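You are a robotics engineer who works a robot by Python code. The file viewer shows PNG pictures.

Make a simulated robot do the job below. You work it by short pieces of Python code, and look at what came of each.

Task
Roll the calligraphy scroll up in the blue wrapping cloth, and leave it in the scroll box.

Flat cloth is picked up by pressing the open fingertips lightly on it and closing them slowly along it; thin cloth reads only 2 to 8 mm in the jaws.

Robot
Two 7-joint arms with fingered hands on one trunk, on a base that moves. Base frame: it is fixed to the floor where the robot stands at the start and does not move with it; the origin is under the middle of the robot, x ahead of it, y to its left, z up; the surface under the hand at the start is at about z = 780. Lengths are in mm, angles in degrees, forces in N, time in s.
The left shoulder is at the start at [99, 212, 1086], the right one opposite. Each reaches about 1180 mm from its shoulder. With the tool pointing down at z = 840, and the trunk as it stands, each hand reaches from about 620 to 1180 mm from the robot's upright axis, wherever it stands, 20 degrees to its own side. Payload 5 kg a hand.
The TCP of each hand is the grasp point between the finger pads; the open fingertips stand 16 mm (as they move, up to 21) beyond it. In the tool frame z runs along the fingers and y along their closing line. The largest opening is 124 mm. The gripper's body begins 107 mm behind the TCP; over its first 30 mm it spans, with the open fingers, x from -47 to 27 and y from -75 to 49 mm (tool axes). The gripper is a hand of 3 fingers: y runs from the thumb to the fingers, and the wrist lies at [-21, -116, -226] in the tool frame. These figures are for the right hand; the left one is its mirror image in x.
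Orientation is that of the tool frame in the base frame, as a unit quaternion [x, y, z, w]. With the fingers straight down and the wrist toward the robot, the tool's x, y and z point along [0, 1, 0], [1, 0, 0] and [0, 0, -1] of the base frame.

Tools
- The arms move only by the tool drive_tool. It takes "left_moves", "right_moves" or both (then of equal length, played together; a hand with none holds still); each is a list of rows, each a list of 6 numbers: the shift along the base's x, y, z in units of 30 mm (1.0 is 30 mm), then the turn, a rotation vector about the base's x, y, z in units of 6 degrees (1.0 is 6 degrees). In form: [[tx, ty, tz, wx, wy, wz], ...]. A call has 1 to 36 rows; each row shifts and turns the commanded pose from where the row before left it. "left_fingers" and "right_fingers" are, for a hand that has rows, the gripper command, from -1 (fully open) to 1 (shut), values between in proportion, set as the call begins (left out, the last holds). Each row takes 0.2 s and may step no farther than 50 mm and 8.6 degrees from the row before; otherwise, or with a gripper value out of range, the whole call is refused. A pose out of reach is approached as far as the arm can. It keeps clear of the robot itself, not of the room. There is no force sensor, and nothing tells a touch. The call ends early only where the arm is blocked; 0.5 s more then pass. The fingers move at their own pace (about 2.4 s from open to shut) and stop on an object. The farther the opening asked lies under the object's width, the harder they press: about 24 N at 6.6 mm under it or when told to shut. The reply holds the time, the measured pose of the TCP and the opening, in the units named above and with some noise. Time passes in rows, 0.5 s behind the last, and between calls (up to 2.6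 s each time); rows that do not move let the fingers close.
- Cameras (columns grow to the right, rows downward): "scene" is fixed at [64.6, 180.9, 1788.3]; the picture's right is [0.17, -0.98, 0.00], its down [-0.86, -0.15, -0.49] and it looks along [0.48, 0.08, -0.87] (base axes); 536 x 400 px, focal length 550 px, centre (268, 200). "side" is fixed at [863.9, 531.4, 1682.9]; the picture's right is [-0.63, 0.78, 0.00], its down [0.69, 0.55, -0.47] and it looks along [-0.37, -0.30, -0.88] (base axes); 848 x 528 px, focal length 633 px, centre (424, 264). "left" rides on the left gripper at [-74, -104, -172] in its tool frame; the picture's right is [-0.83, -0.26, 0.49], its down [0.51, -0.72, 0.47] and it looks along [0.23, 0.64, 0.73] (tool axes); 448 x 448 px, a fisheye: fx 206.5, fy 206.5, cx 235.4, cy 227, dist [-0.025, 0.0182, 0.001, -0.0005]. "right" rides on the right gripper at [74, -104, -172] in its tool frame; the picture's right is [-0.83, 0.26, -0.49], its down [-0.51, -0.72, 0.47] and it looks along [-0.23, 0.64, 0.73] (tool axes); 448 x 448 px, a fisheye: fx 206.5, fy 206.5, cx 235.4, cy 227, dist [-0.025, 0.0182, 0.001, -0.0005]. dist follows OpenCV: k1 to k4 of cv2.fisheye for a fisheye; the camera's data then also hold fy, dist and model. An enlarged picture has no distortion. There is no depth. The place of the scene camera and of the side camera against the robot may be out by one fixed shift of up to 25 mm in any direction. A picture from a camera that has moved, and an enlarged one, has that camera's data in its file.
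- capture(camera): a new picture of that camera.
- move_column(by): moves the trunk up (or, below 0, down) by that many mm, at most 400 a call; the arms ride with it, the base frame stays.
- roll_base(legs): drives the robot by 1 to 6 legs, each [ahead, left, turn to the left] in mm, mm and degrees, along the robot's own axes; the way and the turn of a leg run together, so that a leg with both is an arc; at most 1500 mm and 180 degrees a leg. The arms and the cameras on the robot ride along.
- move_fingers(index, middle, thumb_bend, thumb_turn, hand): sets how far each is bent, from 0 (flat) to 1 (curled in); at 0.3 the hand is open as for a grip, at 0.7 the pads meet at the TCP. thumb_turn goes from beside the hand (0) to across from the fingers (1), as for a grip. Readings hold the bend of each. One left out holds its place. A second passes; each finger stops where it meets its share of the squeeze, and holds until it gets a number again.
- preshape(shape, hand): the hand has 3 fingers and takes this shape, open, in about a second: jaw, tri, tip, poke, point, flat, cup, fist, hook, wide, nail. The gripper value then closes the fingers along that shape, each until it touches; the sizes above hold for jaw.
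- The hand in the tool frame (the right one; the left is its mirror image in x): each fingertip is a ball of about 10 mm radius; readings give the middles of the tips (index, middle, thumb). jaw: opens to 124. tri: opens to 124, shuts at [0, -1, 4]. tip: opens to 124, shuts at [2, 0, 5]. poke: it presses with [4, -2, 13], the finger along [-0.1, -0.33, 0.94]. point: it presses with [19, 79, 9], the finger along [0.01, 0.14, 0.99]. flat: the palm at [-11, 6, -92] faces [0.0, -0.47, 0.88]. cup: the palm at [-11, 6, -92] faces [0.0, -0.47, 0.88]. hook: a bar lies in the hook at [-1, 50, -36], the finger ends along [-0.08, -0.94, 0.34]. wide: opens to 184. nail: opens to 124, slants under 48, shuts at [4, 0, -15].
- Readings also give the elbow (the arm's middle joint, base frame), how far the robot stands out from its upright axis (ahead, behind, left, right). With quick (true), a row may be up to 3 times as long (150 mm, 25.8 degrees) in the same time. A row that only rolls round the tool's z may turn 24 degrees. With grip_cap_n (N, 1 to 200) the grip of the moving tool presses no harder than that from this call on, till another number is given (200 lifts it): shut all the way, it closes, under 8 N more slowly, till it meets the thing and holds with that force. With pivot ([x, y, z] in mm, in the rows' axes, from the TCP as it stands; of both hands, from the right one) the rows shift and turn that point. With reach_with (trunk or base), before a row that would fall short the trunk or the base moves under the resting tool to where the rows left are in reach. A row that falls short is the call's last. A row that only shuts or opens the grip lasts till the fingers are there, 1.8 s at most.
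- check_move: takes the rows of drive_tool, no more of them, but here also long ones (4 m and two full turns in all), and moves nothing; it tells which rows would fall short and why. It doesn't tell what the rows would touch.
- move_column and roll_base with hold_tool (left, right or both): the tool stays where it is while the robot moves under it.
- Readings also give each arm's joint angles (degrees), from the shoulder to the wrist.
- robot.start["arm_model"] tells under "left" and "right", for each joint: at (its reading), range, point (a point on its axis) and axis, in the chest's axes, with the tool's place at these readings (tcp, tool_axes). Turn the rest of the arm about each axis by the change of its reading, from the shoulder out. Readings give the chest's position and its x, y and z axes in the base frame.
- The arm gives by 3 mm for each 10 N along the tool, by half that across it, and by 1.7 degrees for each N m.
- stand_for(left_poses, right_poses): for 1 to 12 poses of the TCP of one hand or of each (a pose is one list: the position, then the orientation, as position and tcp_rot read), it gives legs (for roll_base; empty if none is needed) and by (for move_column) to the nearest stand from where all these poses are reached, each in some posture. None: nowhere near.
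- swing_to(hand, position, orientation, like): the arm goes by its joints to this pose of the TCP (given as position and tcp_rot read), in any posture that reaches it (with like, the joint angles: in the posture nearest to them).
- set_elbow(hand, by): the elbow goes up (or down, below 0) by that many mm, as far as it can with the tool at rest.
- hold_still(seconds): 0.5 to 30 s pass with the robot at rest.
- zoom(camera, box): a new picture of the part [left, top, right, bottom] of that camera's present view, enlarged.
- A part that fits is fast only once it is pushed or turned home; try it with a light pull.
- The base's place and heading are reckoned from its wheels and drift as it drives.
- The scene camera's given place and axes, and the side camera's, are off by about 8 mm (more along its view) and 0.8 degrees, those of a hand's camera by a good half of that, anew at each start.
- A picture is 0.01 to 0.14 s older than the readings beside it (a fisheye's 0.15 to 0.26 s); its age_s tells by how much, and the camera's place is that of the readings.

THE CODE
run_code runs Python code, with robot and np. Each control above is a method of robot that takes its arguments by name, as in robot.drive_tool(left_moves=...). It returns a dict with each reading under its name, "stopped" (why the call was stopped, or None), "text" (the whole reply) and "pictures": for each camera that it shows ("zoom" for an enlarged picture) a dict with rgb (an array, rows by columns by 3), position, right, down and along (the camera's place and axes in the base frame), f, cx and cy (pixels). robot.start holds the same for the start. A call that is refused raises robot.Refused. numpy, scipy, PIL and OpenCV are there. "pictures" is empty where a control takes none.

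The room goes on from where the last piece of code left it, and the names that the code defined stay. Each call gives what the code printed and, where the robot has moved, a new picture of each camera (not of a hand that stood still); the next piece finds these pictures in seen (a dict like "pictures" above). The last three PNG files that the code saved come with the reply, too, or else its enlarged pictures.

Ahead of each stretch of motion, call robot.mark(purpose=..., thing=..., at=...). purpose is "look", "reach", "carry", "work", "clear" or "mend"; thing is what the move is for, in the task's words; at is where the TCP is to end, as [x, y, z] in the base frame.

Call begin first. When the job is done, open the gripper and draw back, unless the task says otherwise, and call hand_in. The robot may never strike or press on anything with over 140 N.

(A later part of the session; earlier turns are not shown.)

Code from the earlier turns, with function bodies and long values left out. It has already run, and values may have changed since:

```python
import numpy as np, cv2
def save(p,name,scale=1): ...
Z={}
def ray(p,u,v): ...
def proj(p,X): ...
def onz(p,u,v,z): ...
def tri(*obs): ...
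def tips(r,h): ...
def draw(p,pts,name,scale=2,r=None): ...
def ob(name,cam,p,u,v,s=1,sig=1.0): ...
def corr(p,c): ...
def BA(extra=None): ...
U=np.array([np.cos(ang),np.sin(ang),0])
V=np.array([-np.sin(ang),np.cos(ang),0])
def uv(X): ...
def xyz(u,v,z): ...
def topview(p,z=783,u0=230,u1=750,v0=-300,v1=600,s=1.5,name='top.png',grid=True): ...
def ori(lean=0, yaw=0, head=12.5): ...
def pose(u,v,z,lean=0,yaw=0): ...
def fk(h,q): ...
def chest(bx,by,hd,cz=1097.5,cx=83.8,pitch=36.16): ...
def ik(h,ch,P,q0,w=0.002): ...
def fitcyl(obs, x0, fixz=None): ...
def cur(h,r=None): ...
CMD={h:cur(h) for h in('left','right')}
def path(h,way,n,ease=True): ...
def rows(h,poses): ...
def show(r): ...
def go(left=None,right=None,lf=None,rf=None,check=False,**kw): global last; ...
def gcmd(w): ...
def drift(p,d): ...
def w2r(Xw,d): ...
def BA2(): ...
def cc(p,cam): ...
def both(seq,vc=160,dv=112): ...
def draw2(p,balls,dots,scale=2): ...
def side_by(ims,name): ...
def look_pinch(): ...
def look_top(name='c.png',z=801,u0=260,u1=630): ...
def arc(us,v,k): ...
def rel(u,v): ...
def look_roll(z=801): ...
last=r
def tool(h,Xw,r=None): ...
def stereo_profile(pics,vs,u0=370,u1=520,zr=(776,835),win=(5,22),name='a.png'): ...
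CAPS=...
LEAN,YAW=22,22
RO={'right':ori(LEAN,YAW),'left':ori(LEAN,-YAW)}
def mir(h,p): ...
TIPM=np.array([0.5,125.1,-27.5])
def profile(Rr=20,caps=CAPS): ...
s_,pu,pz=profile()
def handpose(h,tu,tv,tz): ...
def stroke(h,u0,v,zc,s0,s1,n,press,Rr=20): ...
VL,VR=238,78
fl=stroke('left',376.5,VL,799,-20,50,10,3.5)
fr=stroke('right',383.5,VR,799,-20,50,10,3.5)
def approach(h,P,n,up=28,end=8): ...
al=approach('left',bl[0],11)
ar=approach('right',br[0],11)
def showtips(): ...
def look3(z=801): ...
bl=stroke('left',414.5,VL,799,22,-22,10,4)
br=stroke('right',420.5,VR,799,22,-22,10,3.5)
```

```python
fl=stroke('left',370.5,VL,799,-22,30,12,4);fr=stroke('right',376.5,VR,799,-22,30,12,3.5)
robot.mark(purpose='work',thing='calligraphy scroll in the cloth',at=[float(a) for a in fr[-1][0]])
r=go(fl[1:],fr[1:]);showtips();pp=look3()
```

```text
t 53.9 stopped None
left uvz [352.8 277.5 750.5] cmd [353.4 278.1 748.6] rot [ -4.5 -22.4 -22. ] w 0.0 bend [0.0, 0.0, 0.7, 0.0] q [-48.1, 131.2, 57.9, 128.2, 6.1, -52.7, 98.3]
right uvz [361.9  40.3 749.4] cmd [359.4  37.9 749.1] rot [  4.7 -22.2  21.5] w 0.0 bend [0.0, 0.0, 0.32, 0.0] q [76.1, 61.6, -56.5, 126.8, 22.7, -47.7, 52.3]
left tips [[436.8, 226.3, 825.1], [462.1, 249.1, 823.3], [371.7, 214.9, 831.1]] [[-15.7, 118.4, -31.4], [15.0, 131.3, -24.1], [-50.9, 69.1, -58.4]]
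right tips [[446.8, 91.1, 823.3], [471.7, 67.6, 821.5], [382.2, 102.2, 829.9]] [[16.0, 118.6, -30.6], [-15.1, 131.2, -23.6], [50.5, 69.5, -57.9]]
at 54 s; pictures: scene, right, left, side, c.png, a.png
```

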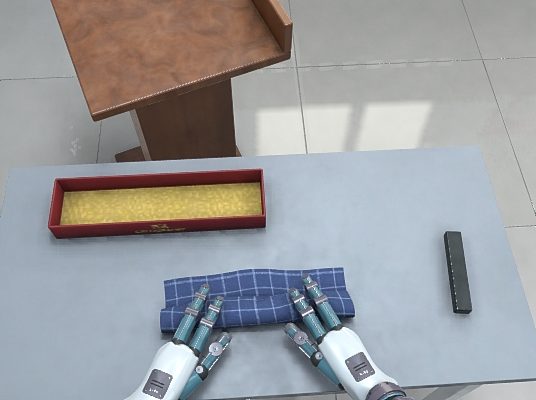

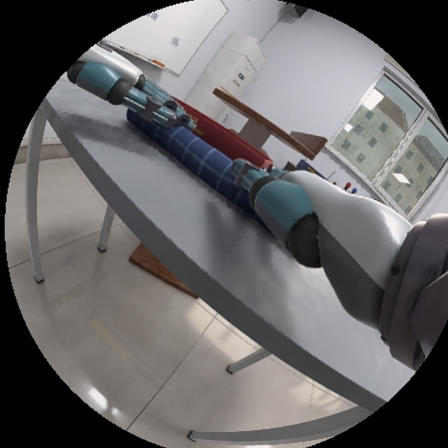

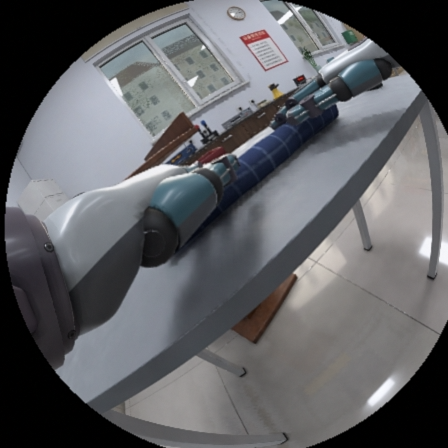

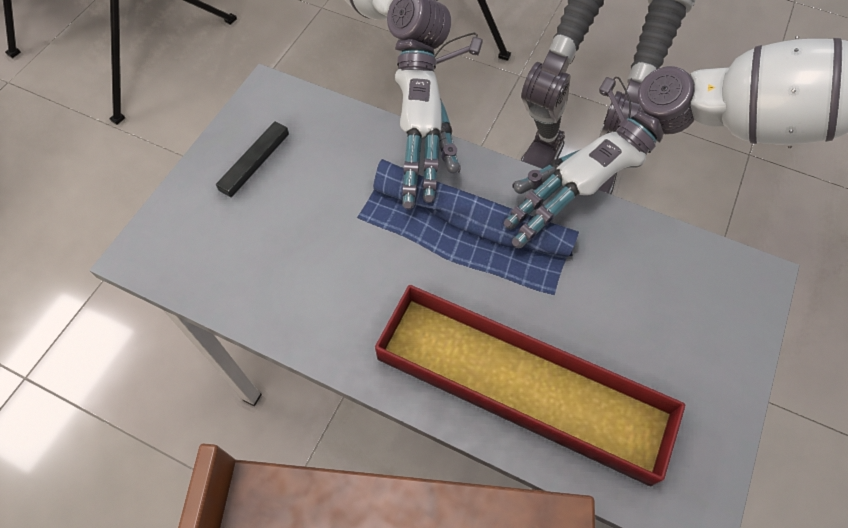

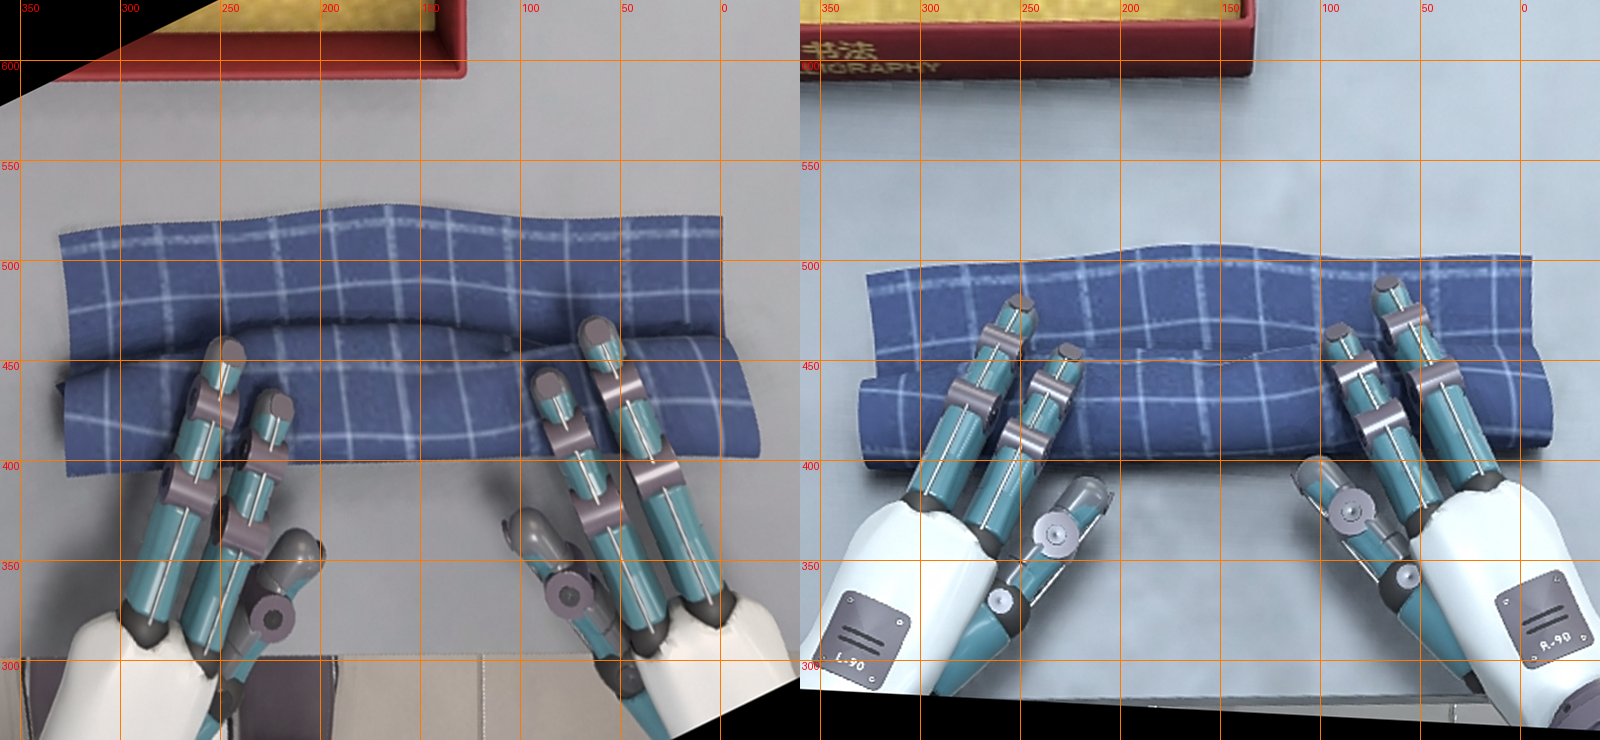

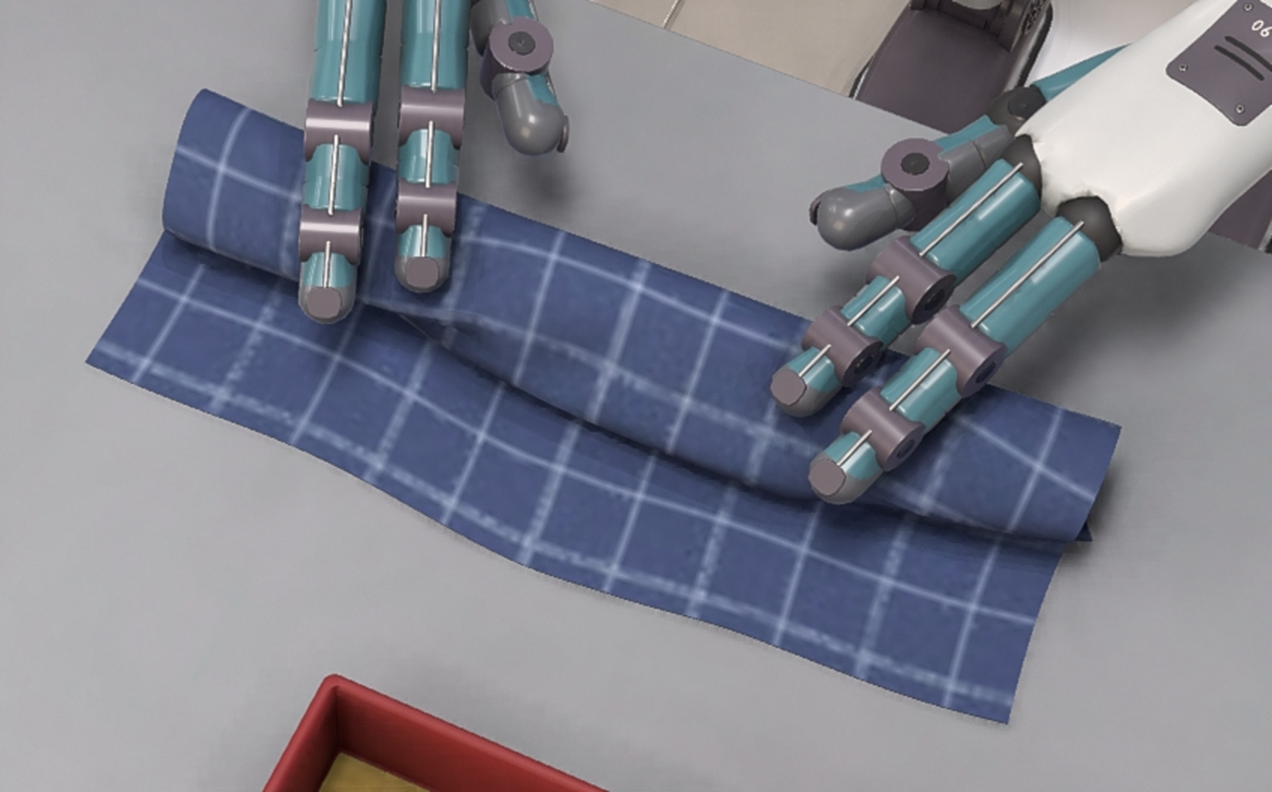

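```python
fl=stroke('left',422.5,VL,799.5,30,52,6,4);fr=stroke('right',428.5,VR,799.5,30,52,6,3.5)
robot.mark(purpose='work',thing='calligraphy scroll in the cloth',at=[float(a) for a in fr[-1][0]])
r=go(fl[1:],fr[1:]);showtips();pp=look3()
```

```text
t 56.2 stopped None
left uvz [391.1 277.8 741. ] cmd [393.2 278.1 736.5] rot [ -4.8 -22.6 -21.7] w 0.0 bend [0.0, 0.0, 0.7, 0.0] q [-49.0, 133.0, 58.5, 122.3, 6.1, -48.6, 98.7]
right uvz [400.4  38.4 739.8] cmd [399.2  37.9 737. ] rot [  4.8 -22.3  21.4] w 119.0 bend [0.01, 0.0, 0.32, 0.0] q [78.3, 58.8, -57.7, 120.9, 24.4, -45.1, 49.6]
left tips [[476.5, 226.4, 816.8], [500.2, 250.2, 814.3], [410.0, 215.8, 822.1]] [[-16.0, 120.2, -31.3], [15.0, 131.3, -24.1], [-50.9, 69.1, -58.4]]
right tips [[484.2, 89.4, 813.7], [510.2, 65.3, 812.1], [420.9, 100.7, 820.7]] [[16.9, 117.7, -30.7], [-15.1, 131.2, -23.6], [51.0, 69.9, -58.0]]
at 56 s; pictures: scene, right, left, side, c.png, a.png
```

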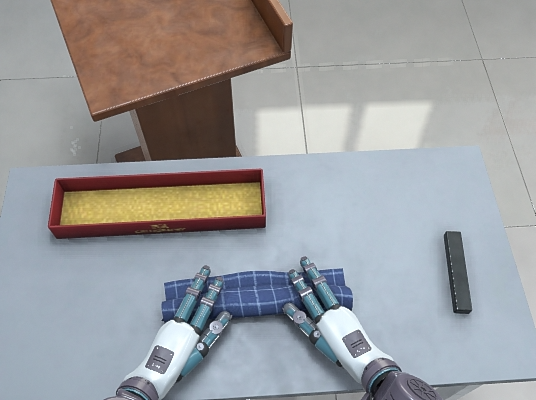

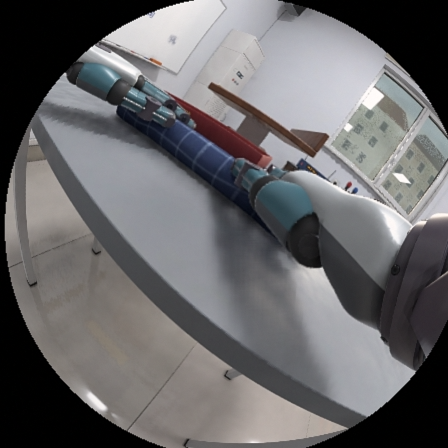

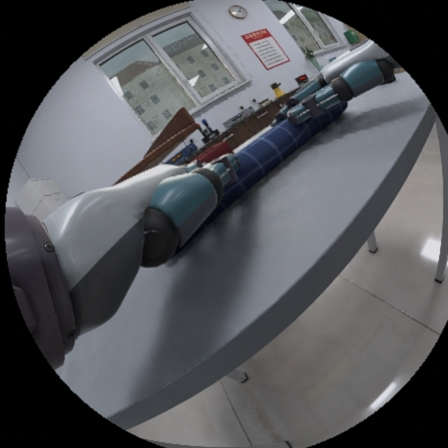

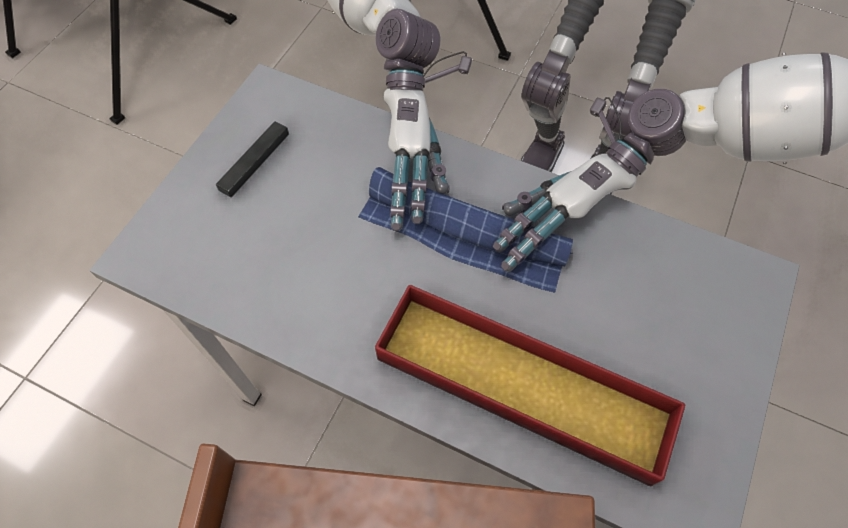

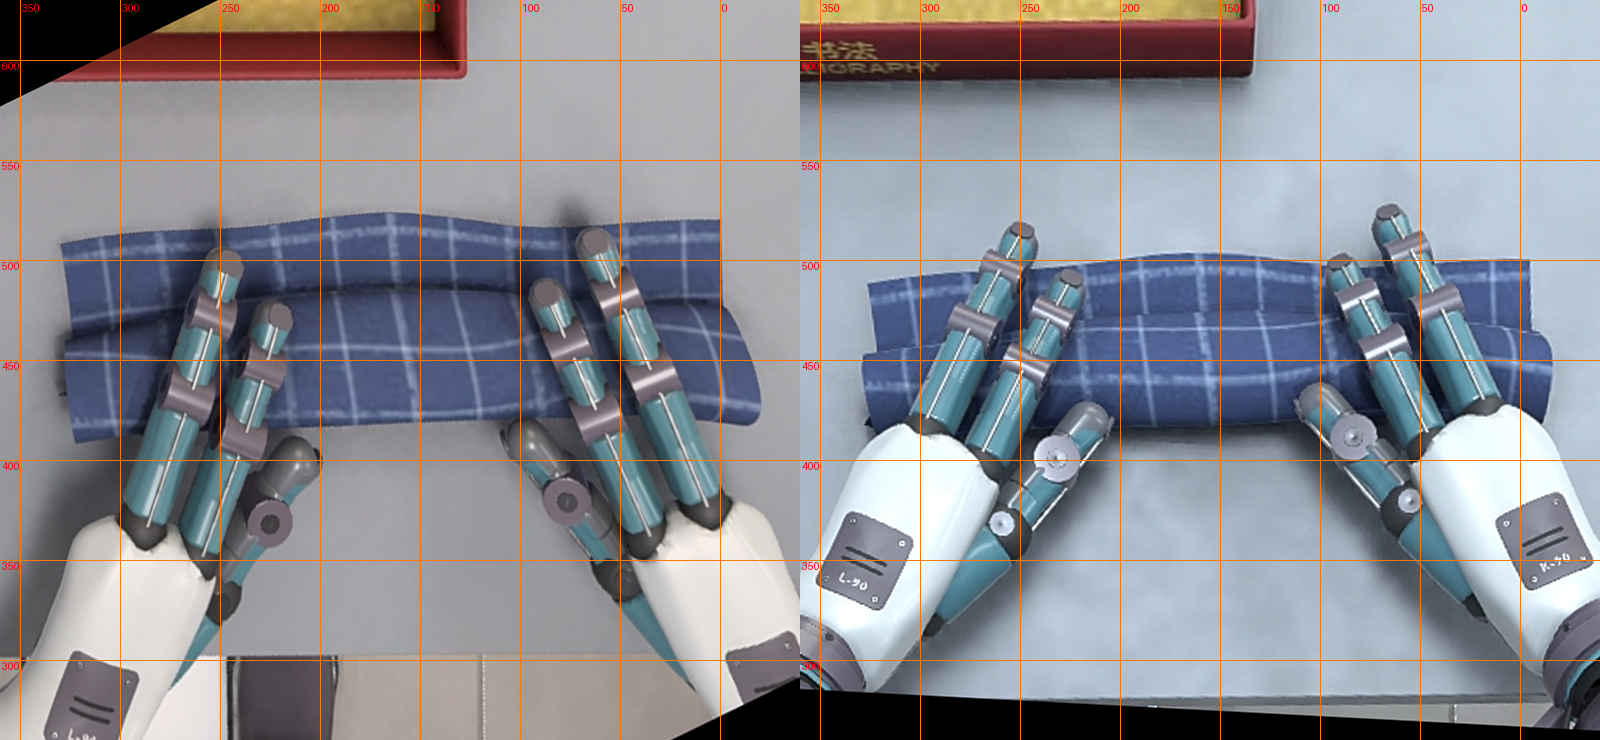

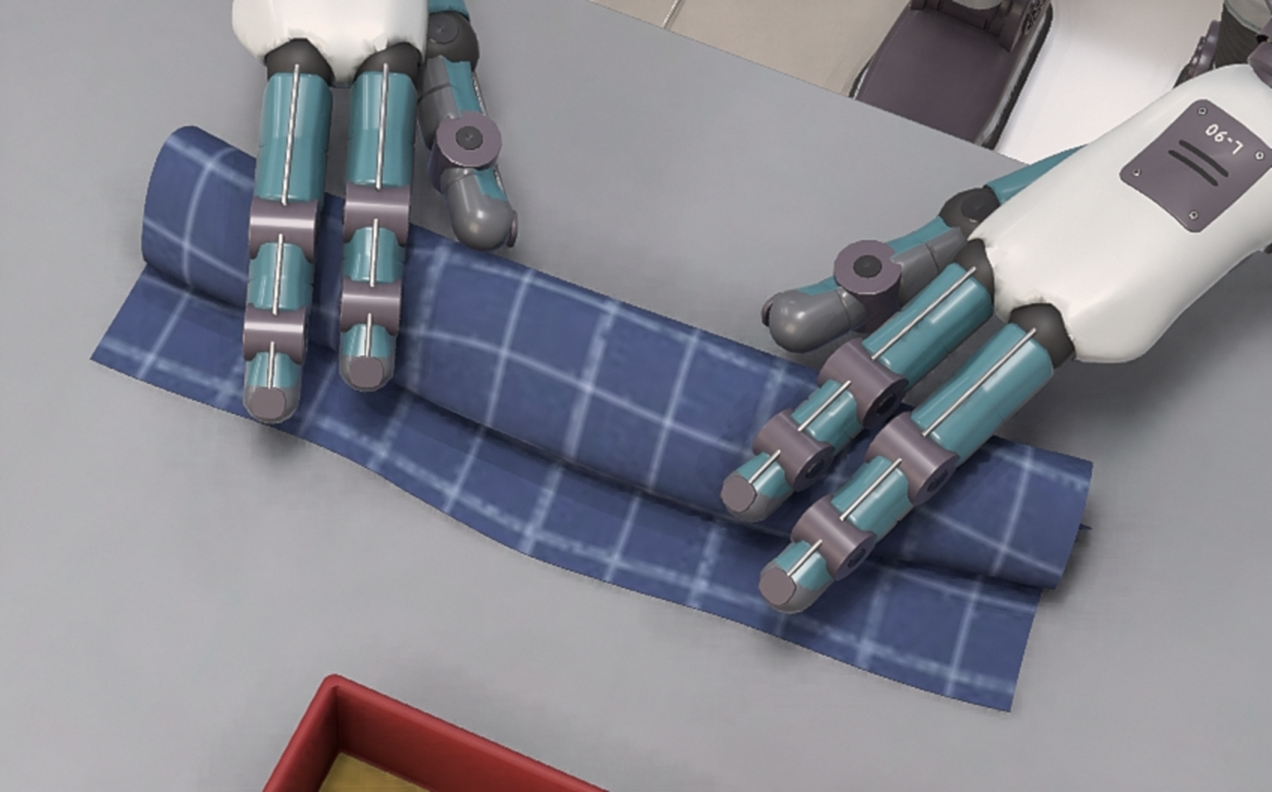

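```python
def reset_path(h,P,n=9,end=9):
    p0,R=CMD[h];p,_R=P
    return path(h,[(p0+[0,0,18]+2*U,R),(np.r_[(p0*0.6+p*0.4)[:2],p[2]+24],R),(p+[0,0,17]+6*U,R),(p+[0,0,end],R)],n)
fl=stroke('left',437.5,VL,799.5,-24,50,16,4,21);fr=stroke('right',443,VR,799.5,-24,50,16,3.5,21)
robot.mark(purpose='reach',thing='calligraphy scroll in the cloth',at=[float(a) for a in fr[0][0]])
r=go(reset_path('left',fl[0]),reset_path('right',fr[0]));showtips();pp=look3()
```

```text
t 58.6 stopped None
left uvz [314.1 280.1 763. ] cmd [316.3 278.1 762. ] rot [ -4.3 -21.9 -21.9] w 119.1 bend [0.01, 0.0, 0.7, 0.0] q [-46.7, 129.7, 56.9, 134.0, 6.3, -56.6, 98.4]
right uvz [323.9  38.1 762.1] cmd [321.8  37.9 762.5] rot [  4.4 -21.8  21.5] w 119.0 bend [0.0, 0.0, 0.71, 0.0] q [74.5, 64.9, -55.9, 132.5, 21.5, -49.9, 54.9]
left tips [[398.6, 227.1, 835.3], [423.9, 251.8, 834.1], [333.7, 217.1, 843.2]] [[-17.1, 118.3, -29.9], [15.3, 130.9, -23.4], [-50.9, 69.1, -58.4]]
right tips [[410.1, 88.9, 835.0], [434.3, 65.7, 833.2], [343.6, 100.8, 842.3]] [[15.4, 119.0, -30.4], [-15.1, 131.2, -23.6], [51.2, 68.6, -58.6]]
at 59 s; pictures: scene, right, left, side, c.png, a.png
```

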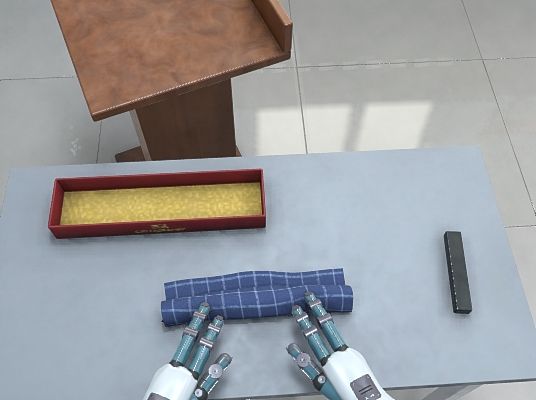

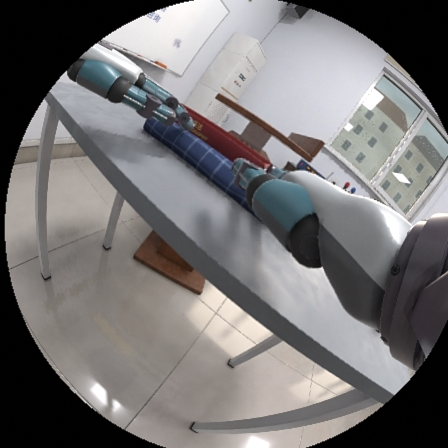

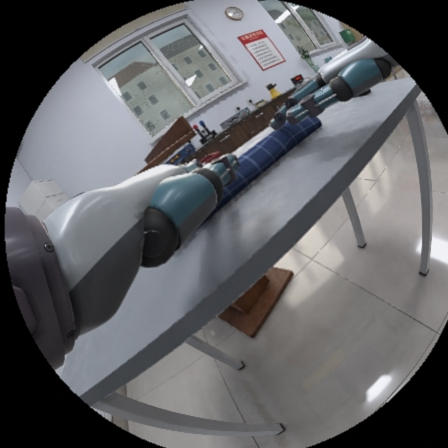

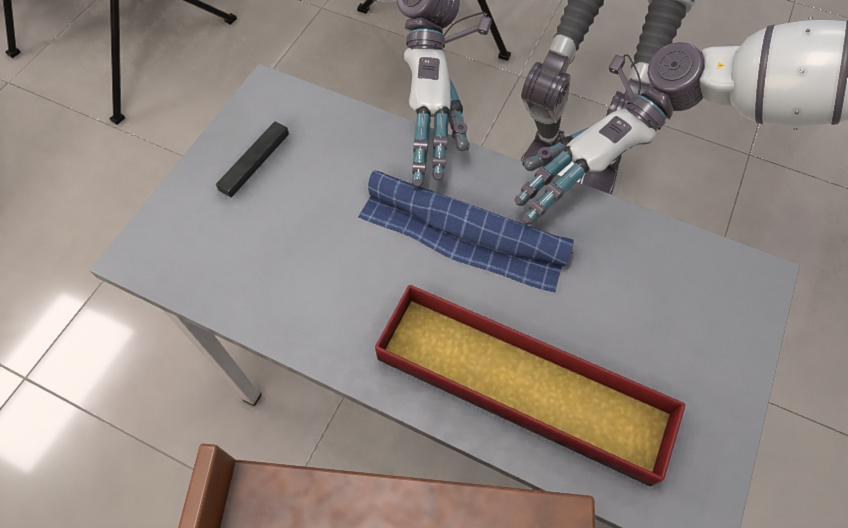

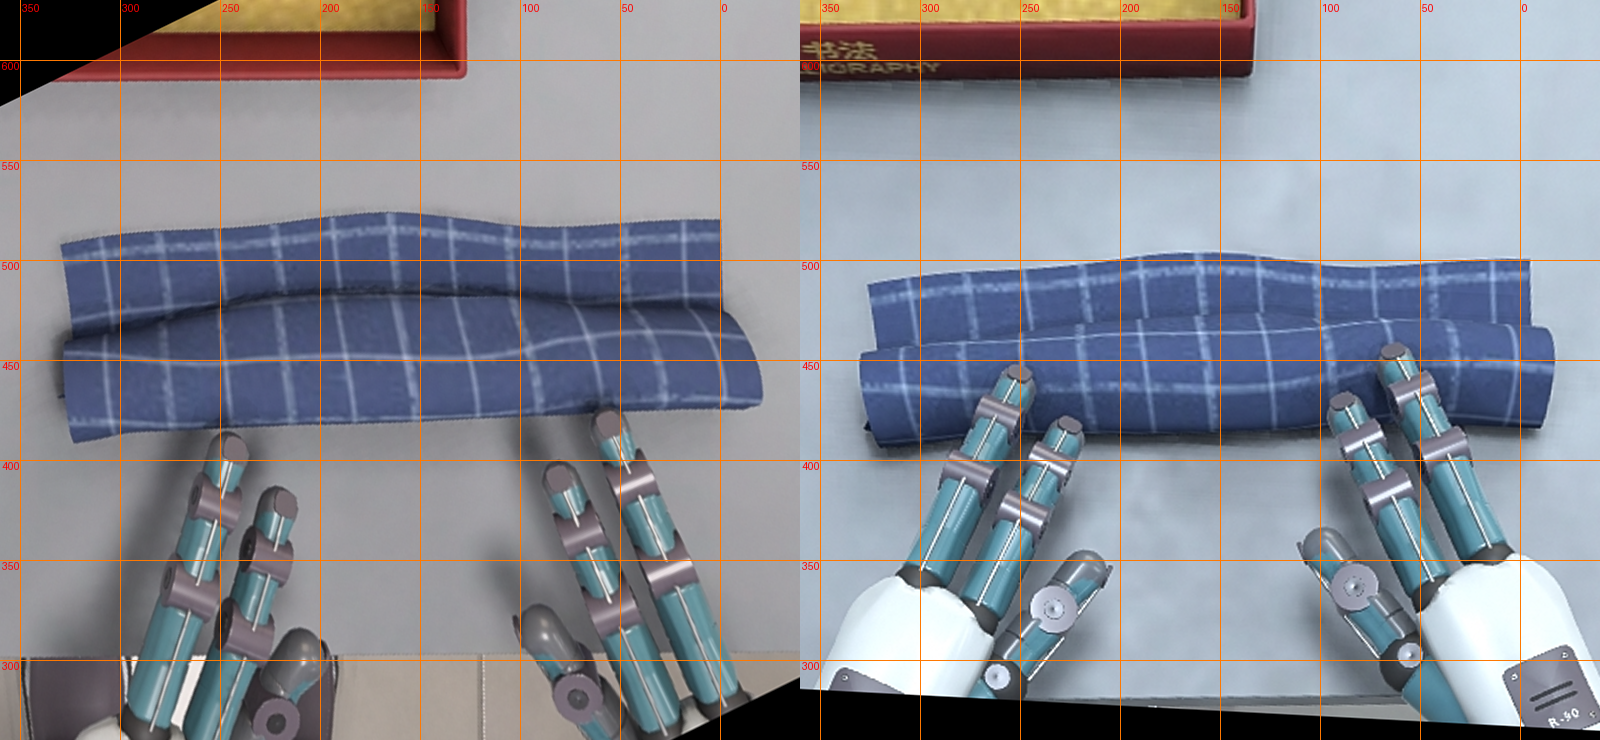

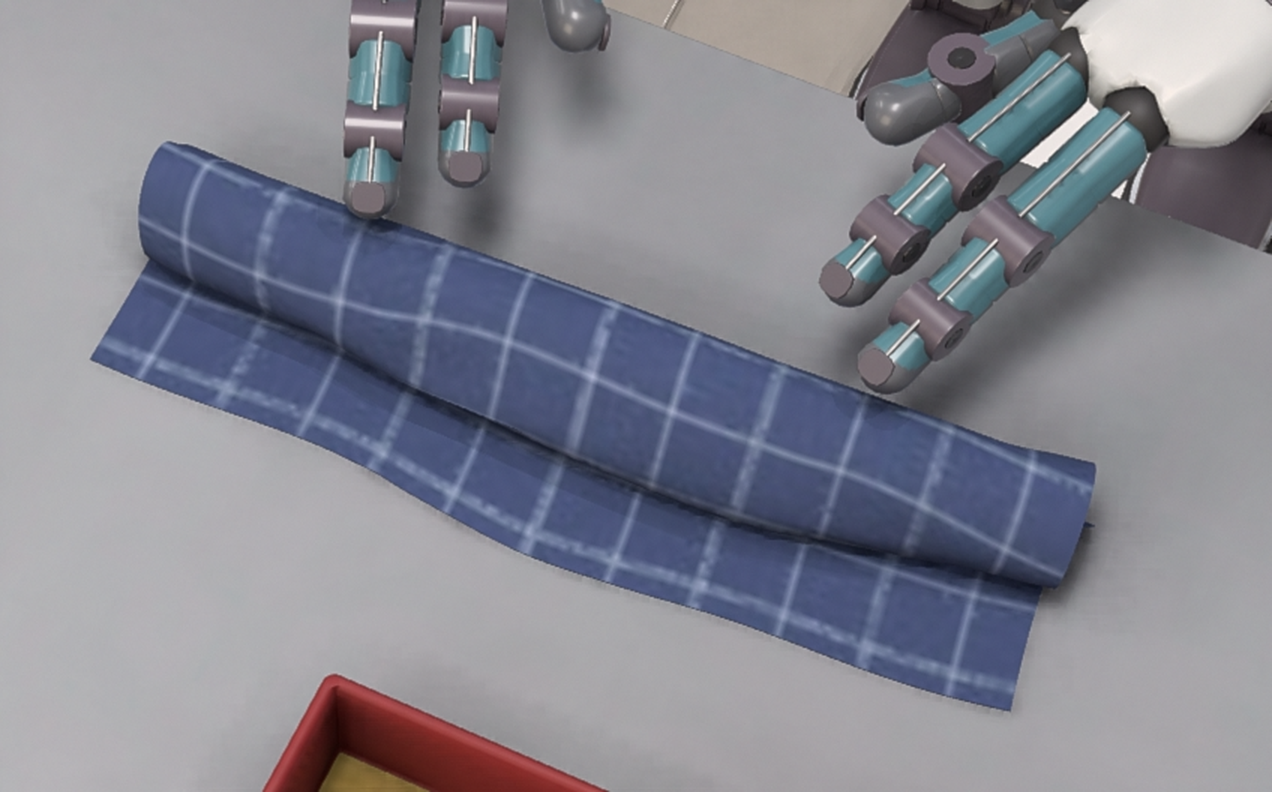

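```python
fl=stroke('left',440.5,VL,799.5,-26,52,17,4,21);fr=stroke('right',444.5,VR,799.5,-26,52,17,3.5,21)
go(fl,fr,check=True)
robot.mark(purpose='work',thing='calligraphy scroll in the cloth',at=[float(a) for a in fr[-1][0]])
r=go(fl,fr);showtips();pp=look3()
```

```text
left_moves max step 9.843223412860532 0.0
right_moves max step 9.781060703812072 0.0
every row is in reach
left fingertips at the last pose, as now bent (base frame): [[488.0, 339.0, 811.0], [508.0, 368.0, 809.0], [427.0, 315.0, 818.0]]
right fingertips at the last pose, as now bent (base frame): [[526.0, 209.0, 809.0], [555.0, 191.0, 808.0], [460.0, 206.0, 816.0]]
t 62.7 stopped None
left uvz [465.4 279.4 742. ] cmd [467.3 278.1 737.6] rot [ -4.6 -22.5 -21.7] w 0.0 bend [0.0, 0.0, 0.7, 0.0] q [-47.8, 137.0, 58.5, 111.7, 9.8, -41.0, 97.8]
right uvz [474.3  39.9 739.7] cmd [471.3  37.9 738.1] rot [  4.9 -22.4  21.3] w 119.0 bend [0.0, 0.0, 0.71, 0.0] q [83.4, 53.3, -58.9, 110.3, 30.0, -42.6, 43.1]
left tips [[550.6, 228.4, 818.4], [574.8, 251.7, 815.0], [484.5, 217.1, 822.8]] [[-15.6, 120.0, -32.4], [15.2, 131.4, -24.1], [-50.9, 69.1, -58.4]]
right tips [[559.7, 90.5, 814.4], [584.0, 66.4, 812.1], [493.4, 101.7, 820.8]] [[16.3, 119.3, -30.7], [-15.1, 131.2, -23.6], [51.2, 68.6, -58.6]]
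at 64 s; pictures: scene, right, left, side, c.png, a.png
```

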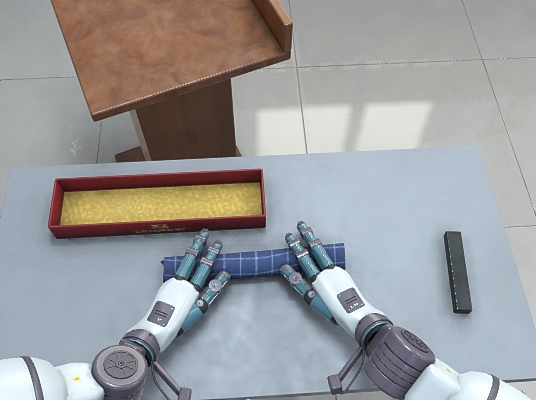

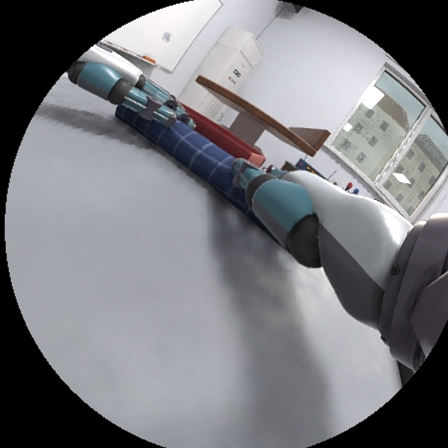

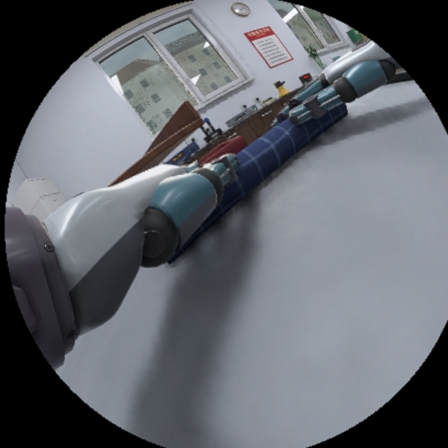

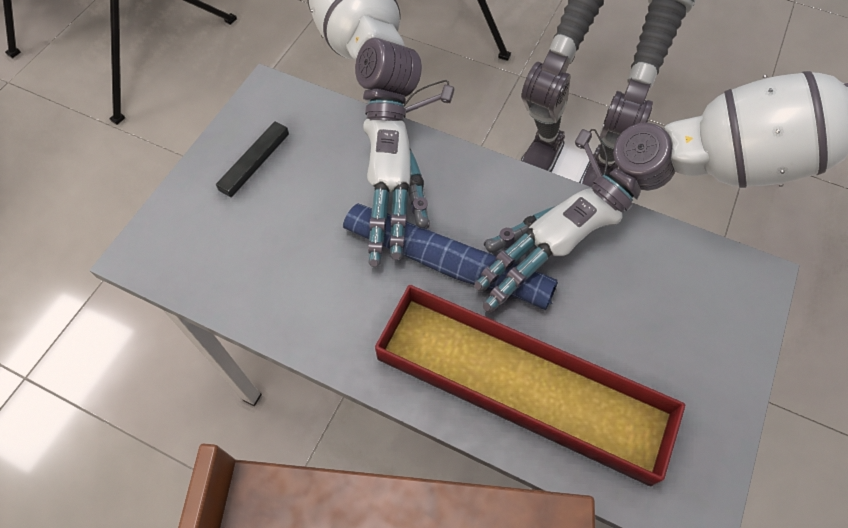

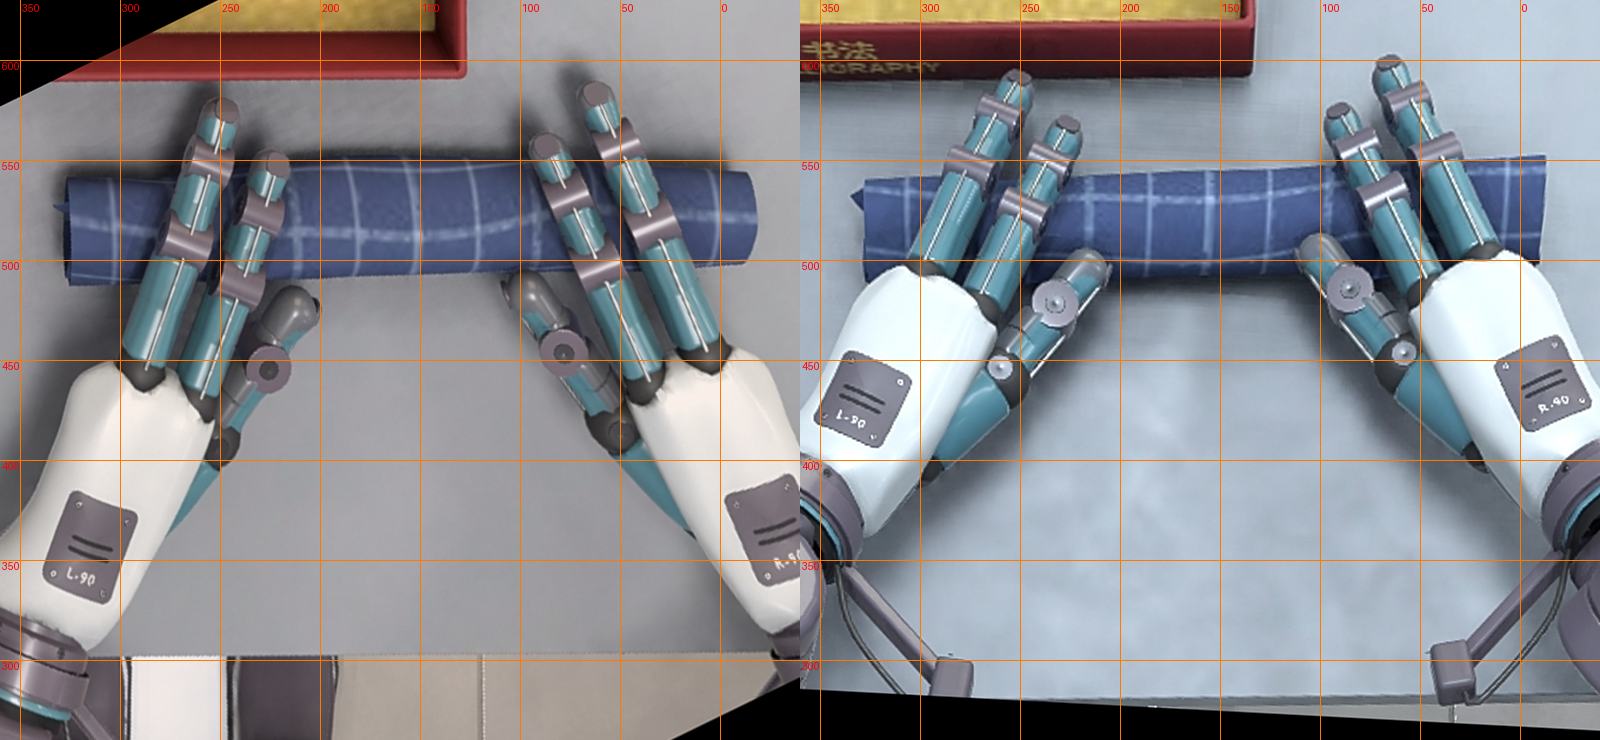

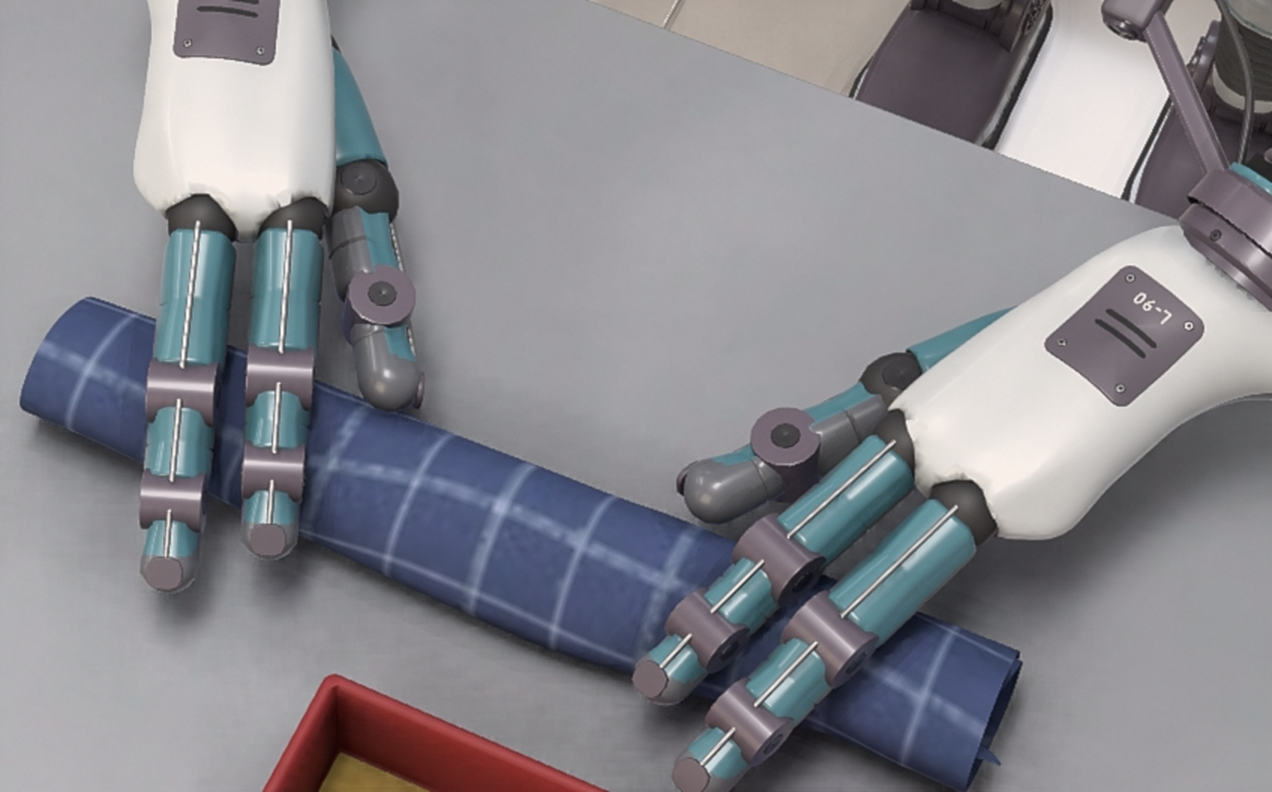

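```python
show(last)
Z['bx_side']=robot.zoom(camera='side',box=[365,275,505,380])['pictures']['zoom']
Z['bx_scene']=robot.zoom(camera='scene',box=[190,160,290,240])['pictures']['zoom']
save(Z['bx_side'],'a.png',1.5);save(Z['bx_scene'],'b.png',2.2)
stereo_profile([cc(Z['box_side'],'side'),cc(Z['box_scene'],'scene')],[220,340],u0=580,u1=730,zr=(770,840),win=(8,25),name='c.png')
```

```text
t 62.7 stopped None
left uvz [465.4 279.4 742. ] cmd [467.3 278.1 737.6] rot [ -4.6 -22.5 -21.7] w 0.0 bend [0.0, 0.0, 0.7, 0.0] q [-47.8, 137.0, 58.5, 111.7, 9.8, -41.0, 97.8]
right uvz [474.3  39.9 739.7] cmd [471.3  37.9 738.1] rot [  4.9 -22.4  21.3] w 119.0 bend [0.0, 0.0, 0.71, 0.0] q [83.4, 53.3, -58.9, 110.3, 30.0, -42.6, 43.1]
at 65 s; pictures: a.png, b.png, c.png
```

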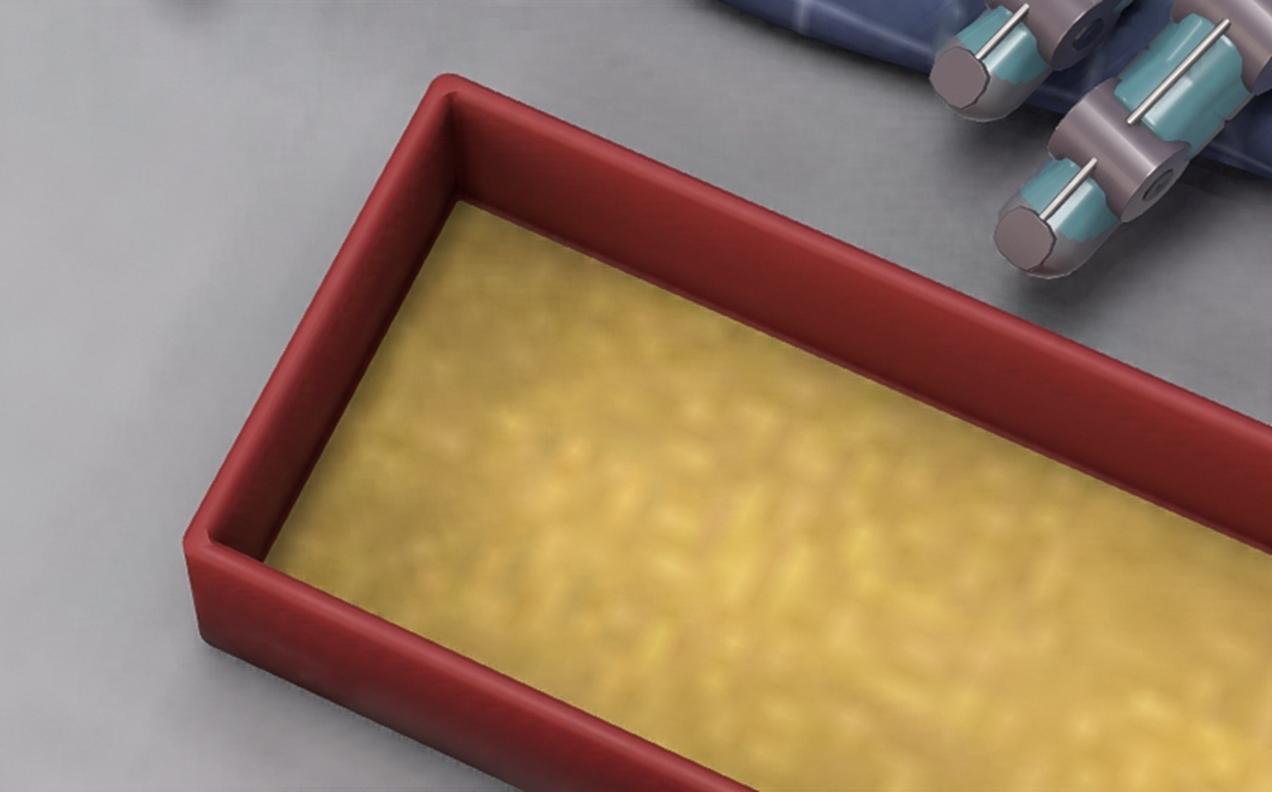

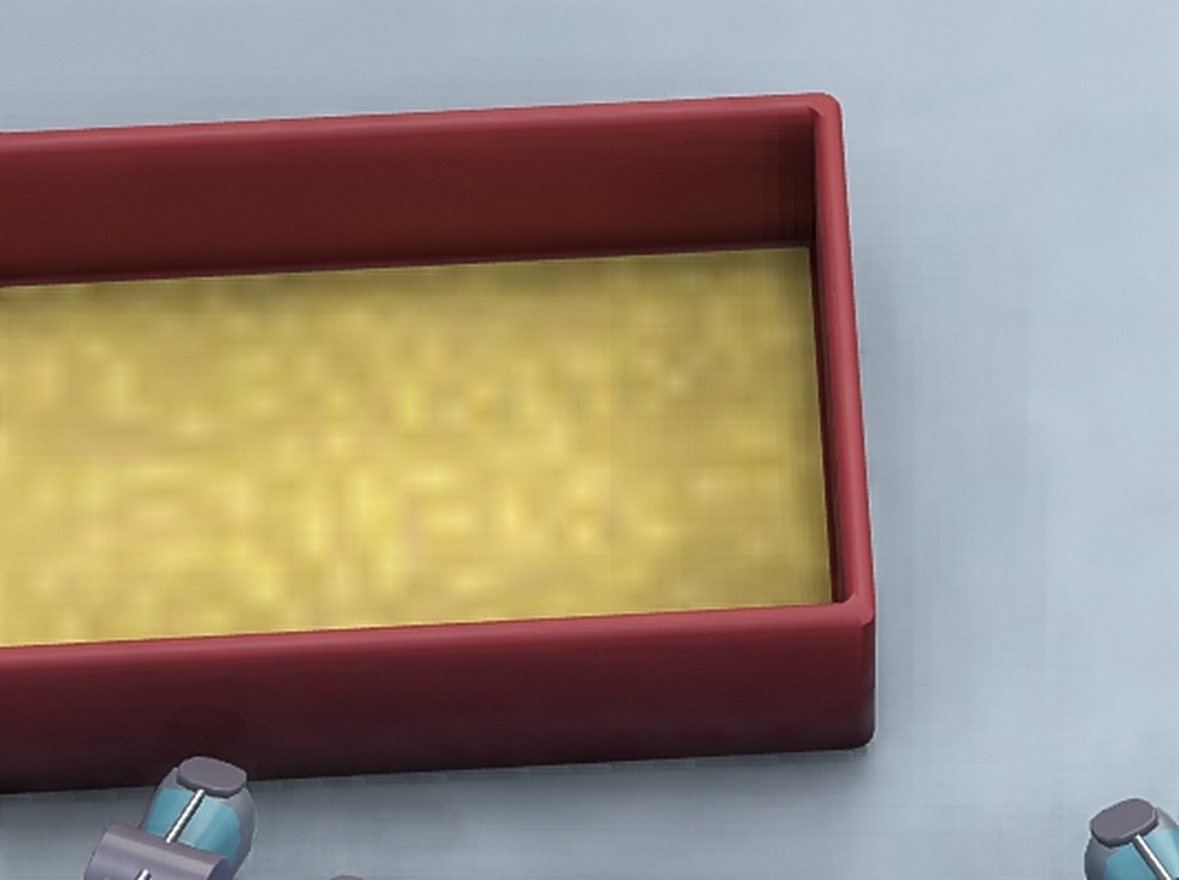

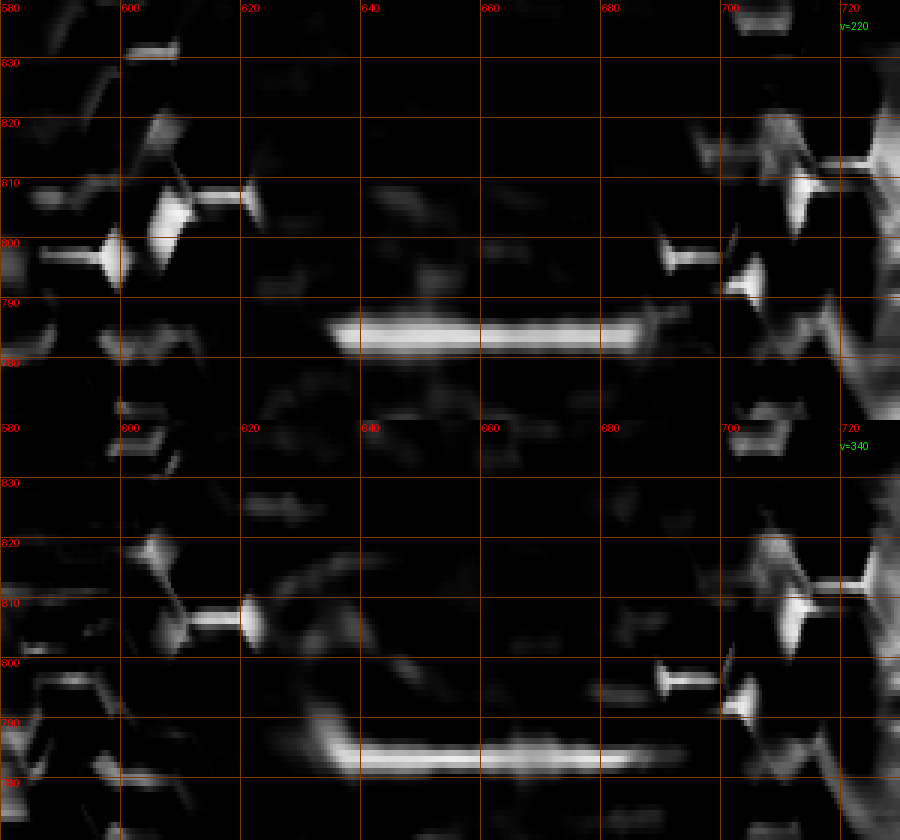

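```python
a_,b_=cc(Z['bx_scene'],'scene'),cc(Z['bx_side'],'side')
for n,p,q in [('inner NR',(850,601),(453,92)),('inner FR',(812,108),(208,540)),('outer NR',(866,620),(446,78)),('outer FR',(832,99),(192,545))]:
    Xw,e=tri((a_,p[0]/2.2,p[1]/2.2),(b_,q[0]/1.5,q[1]/1.5));print(n,uv(Xw),e)
print('floor corners',uv(onz(a_,808/2.2,247/2.2,783.5)),uv(onz(b_,461/1.5,200/1.5,783.5)))
a2=cc(Z['box_scene'],'scene');print('floor far left',uv(onz(a2,126/2,333/2,783.5)),'inner NL',uv(onz(a2,67/2,478/2,827.5)),'inner FL',uv(onz(a2,95/2,283/2,827.5)))
# finger outline from the hover pictures (opening 38)
pL=xyz(352.6,271.2,821.2);pR=xyz(351.6,49.6,819.5);Rr_=ori()
def onplane(p,u,v,v0):
    o,d=ray(p,u,v);t=(v0-o@V)/(d@V);return uv(o+t*d)
r6,l6=cc(Z['r6'],'right'),cc(Z['l6'],'left');l7,r7=cc(Z['l7'],'left'),cc(Z['r7'],'right')
for n,(p,q) in dict(iDIP=((451,561),(324,95)),tIP=((245,618),(383,465)),tMCP=((155,527),(283,447))).items():
    Xw,e=tri((r6,p[0]/1.6,p[1]/1.6),(l7,q[0]/1.6,q[1]/1.6));print('left',n,uv(Xw)-uv(pL),e)
for n,(p,q) in dict(iDIP=((974-716,569),(1116-716,103)),tIP=((1198-716,618),(1064-716,460)),tMCP=((1298-716,522),(1168-716,440))).items():
    Xw,e=tri((l6,p[0]/1.6,p[1]/1.6),(r7,q[0]/1.6,q[1]/1.6));print('right',n,uv(Xw)-uv(pR),e)
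print('left iPIP',onplane(r6,465/1.6,504/1.6,271.2-20)-uv(pL),'right iPIP',onplane(l6,(959-716)/1.6,507/1.6,49.6+21)-uv(pR))
```

```text
inner NR [606.  137.6 828.6] [0.1, 0.1]
inner FR [707.6 138.8 828.6] [0.5, 0.5]
outer NR [603.2 134.7 826.8] [0.0, 0.0]
outer FR [709.6 135.7 827.8] [0.2, 0.2]
floor corners [705.4 140.3 783.5] [607.6 139.3 783.5]
floor far left [702.1 539.  783.5] inner NL [602.7 538.3 827.5] inner FL [703.  539.5 827.5]
left iDIP [ 32.2 -22.1  14.8] [0.3, 0.3]
left tIP [-46.8 -15.1  26.2] [2.4, 2.4]
left tMCP [-53.8 -19.5  65.2] [0.5, 0.5]
right iDIP [37.2 19.8 10.9] [0.7, 0.7]
right tIP [-43.9  14.   25.3] [0.3, 0.3]
right tMCP [-49.2  15.1  60. ] [1.3, 1.3]
left iPIP [ 47.  -20.   39.7] right iPIP [49.3 21.  41.2]
at 65 s; pictures: none, as the robot has not moved
```

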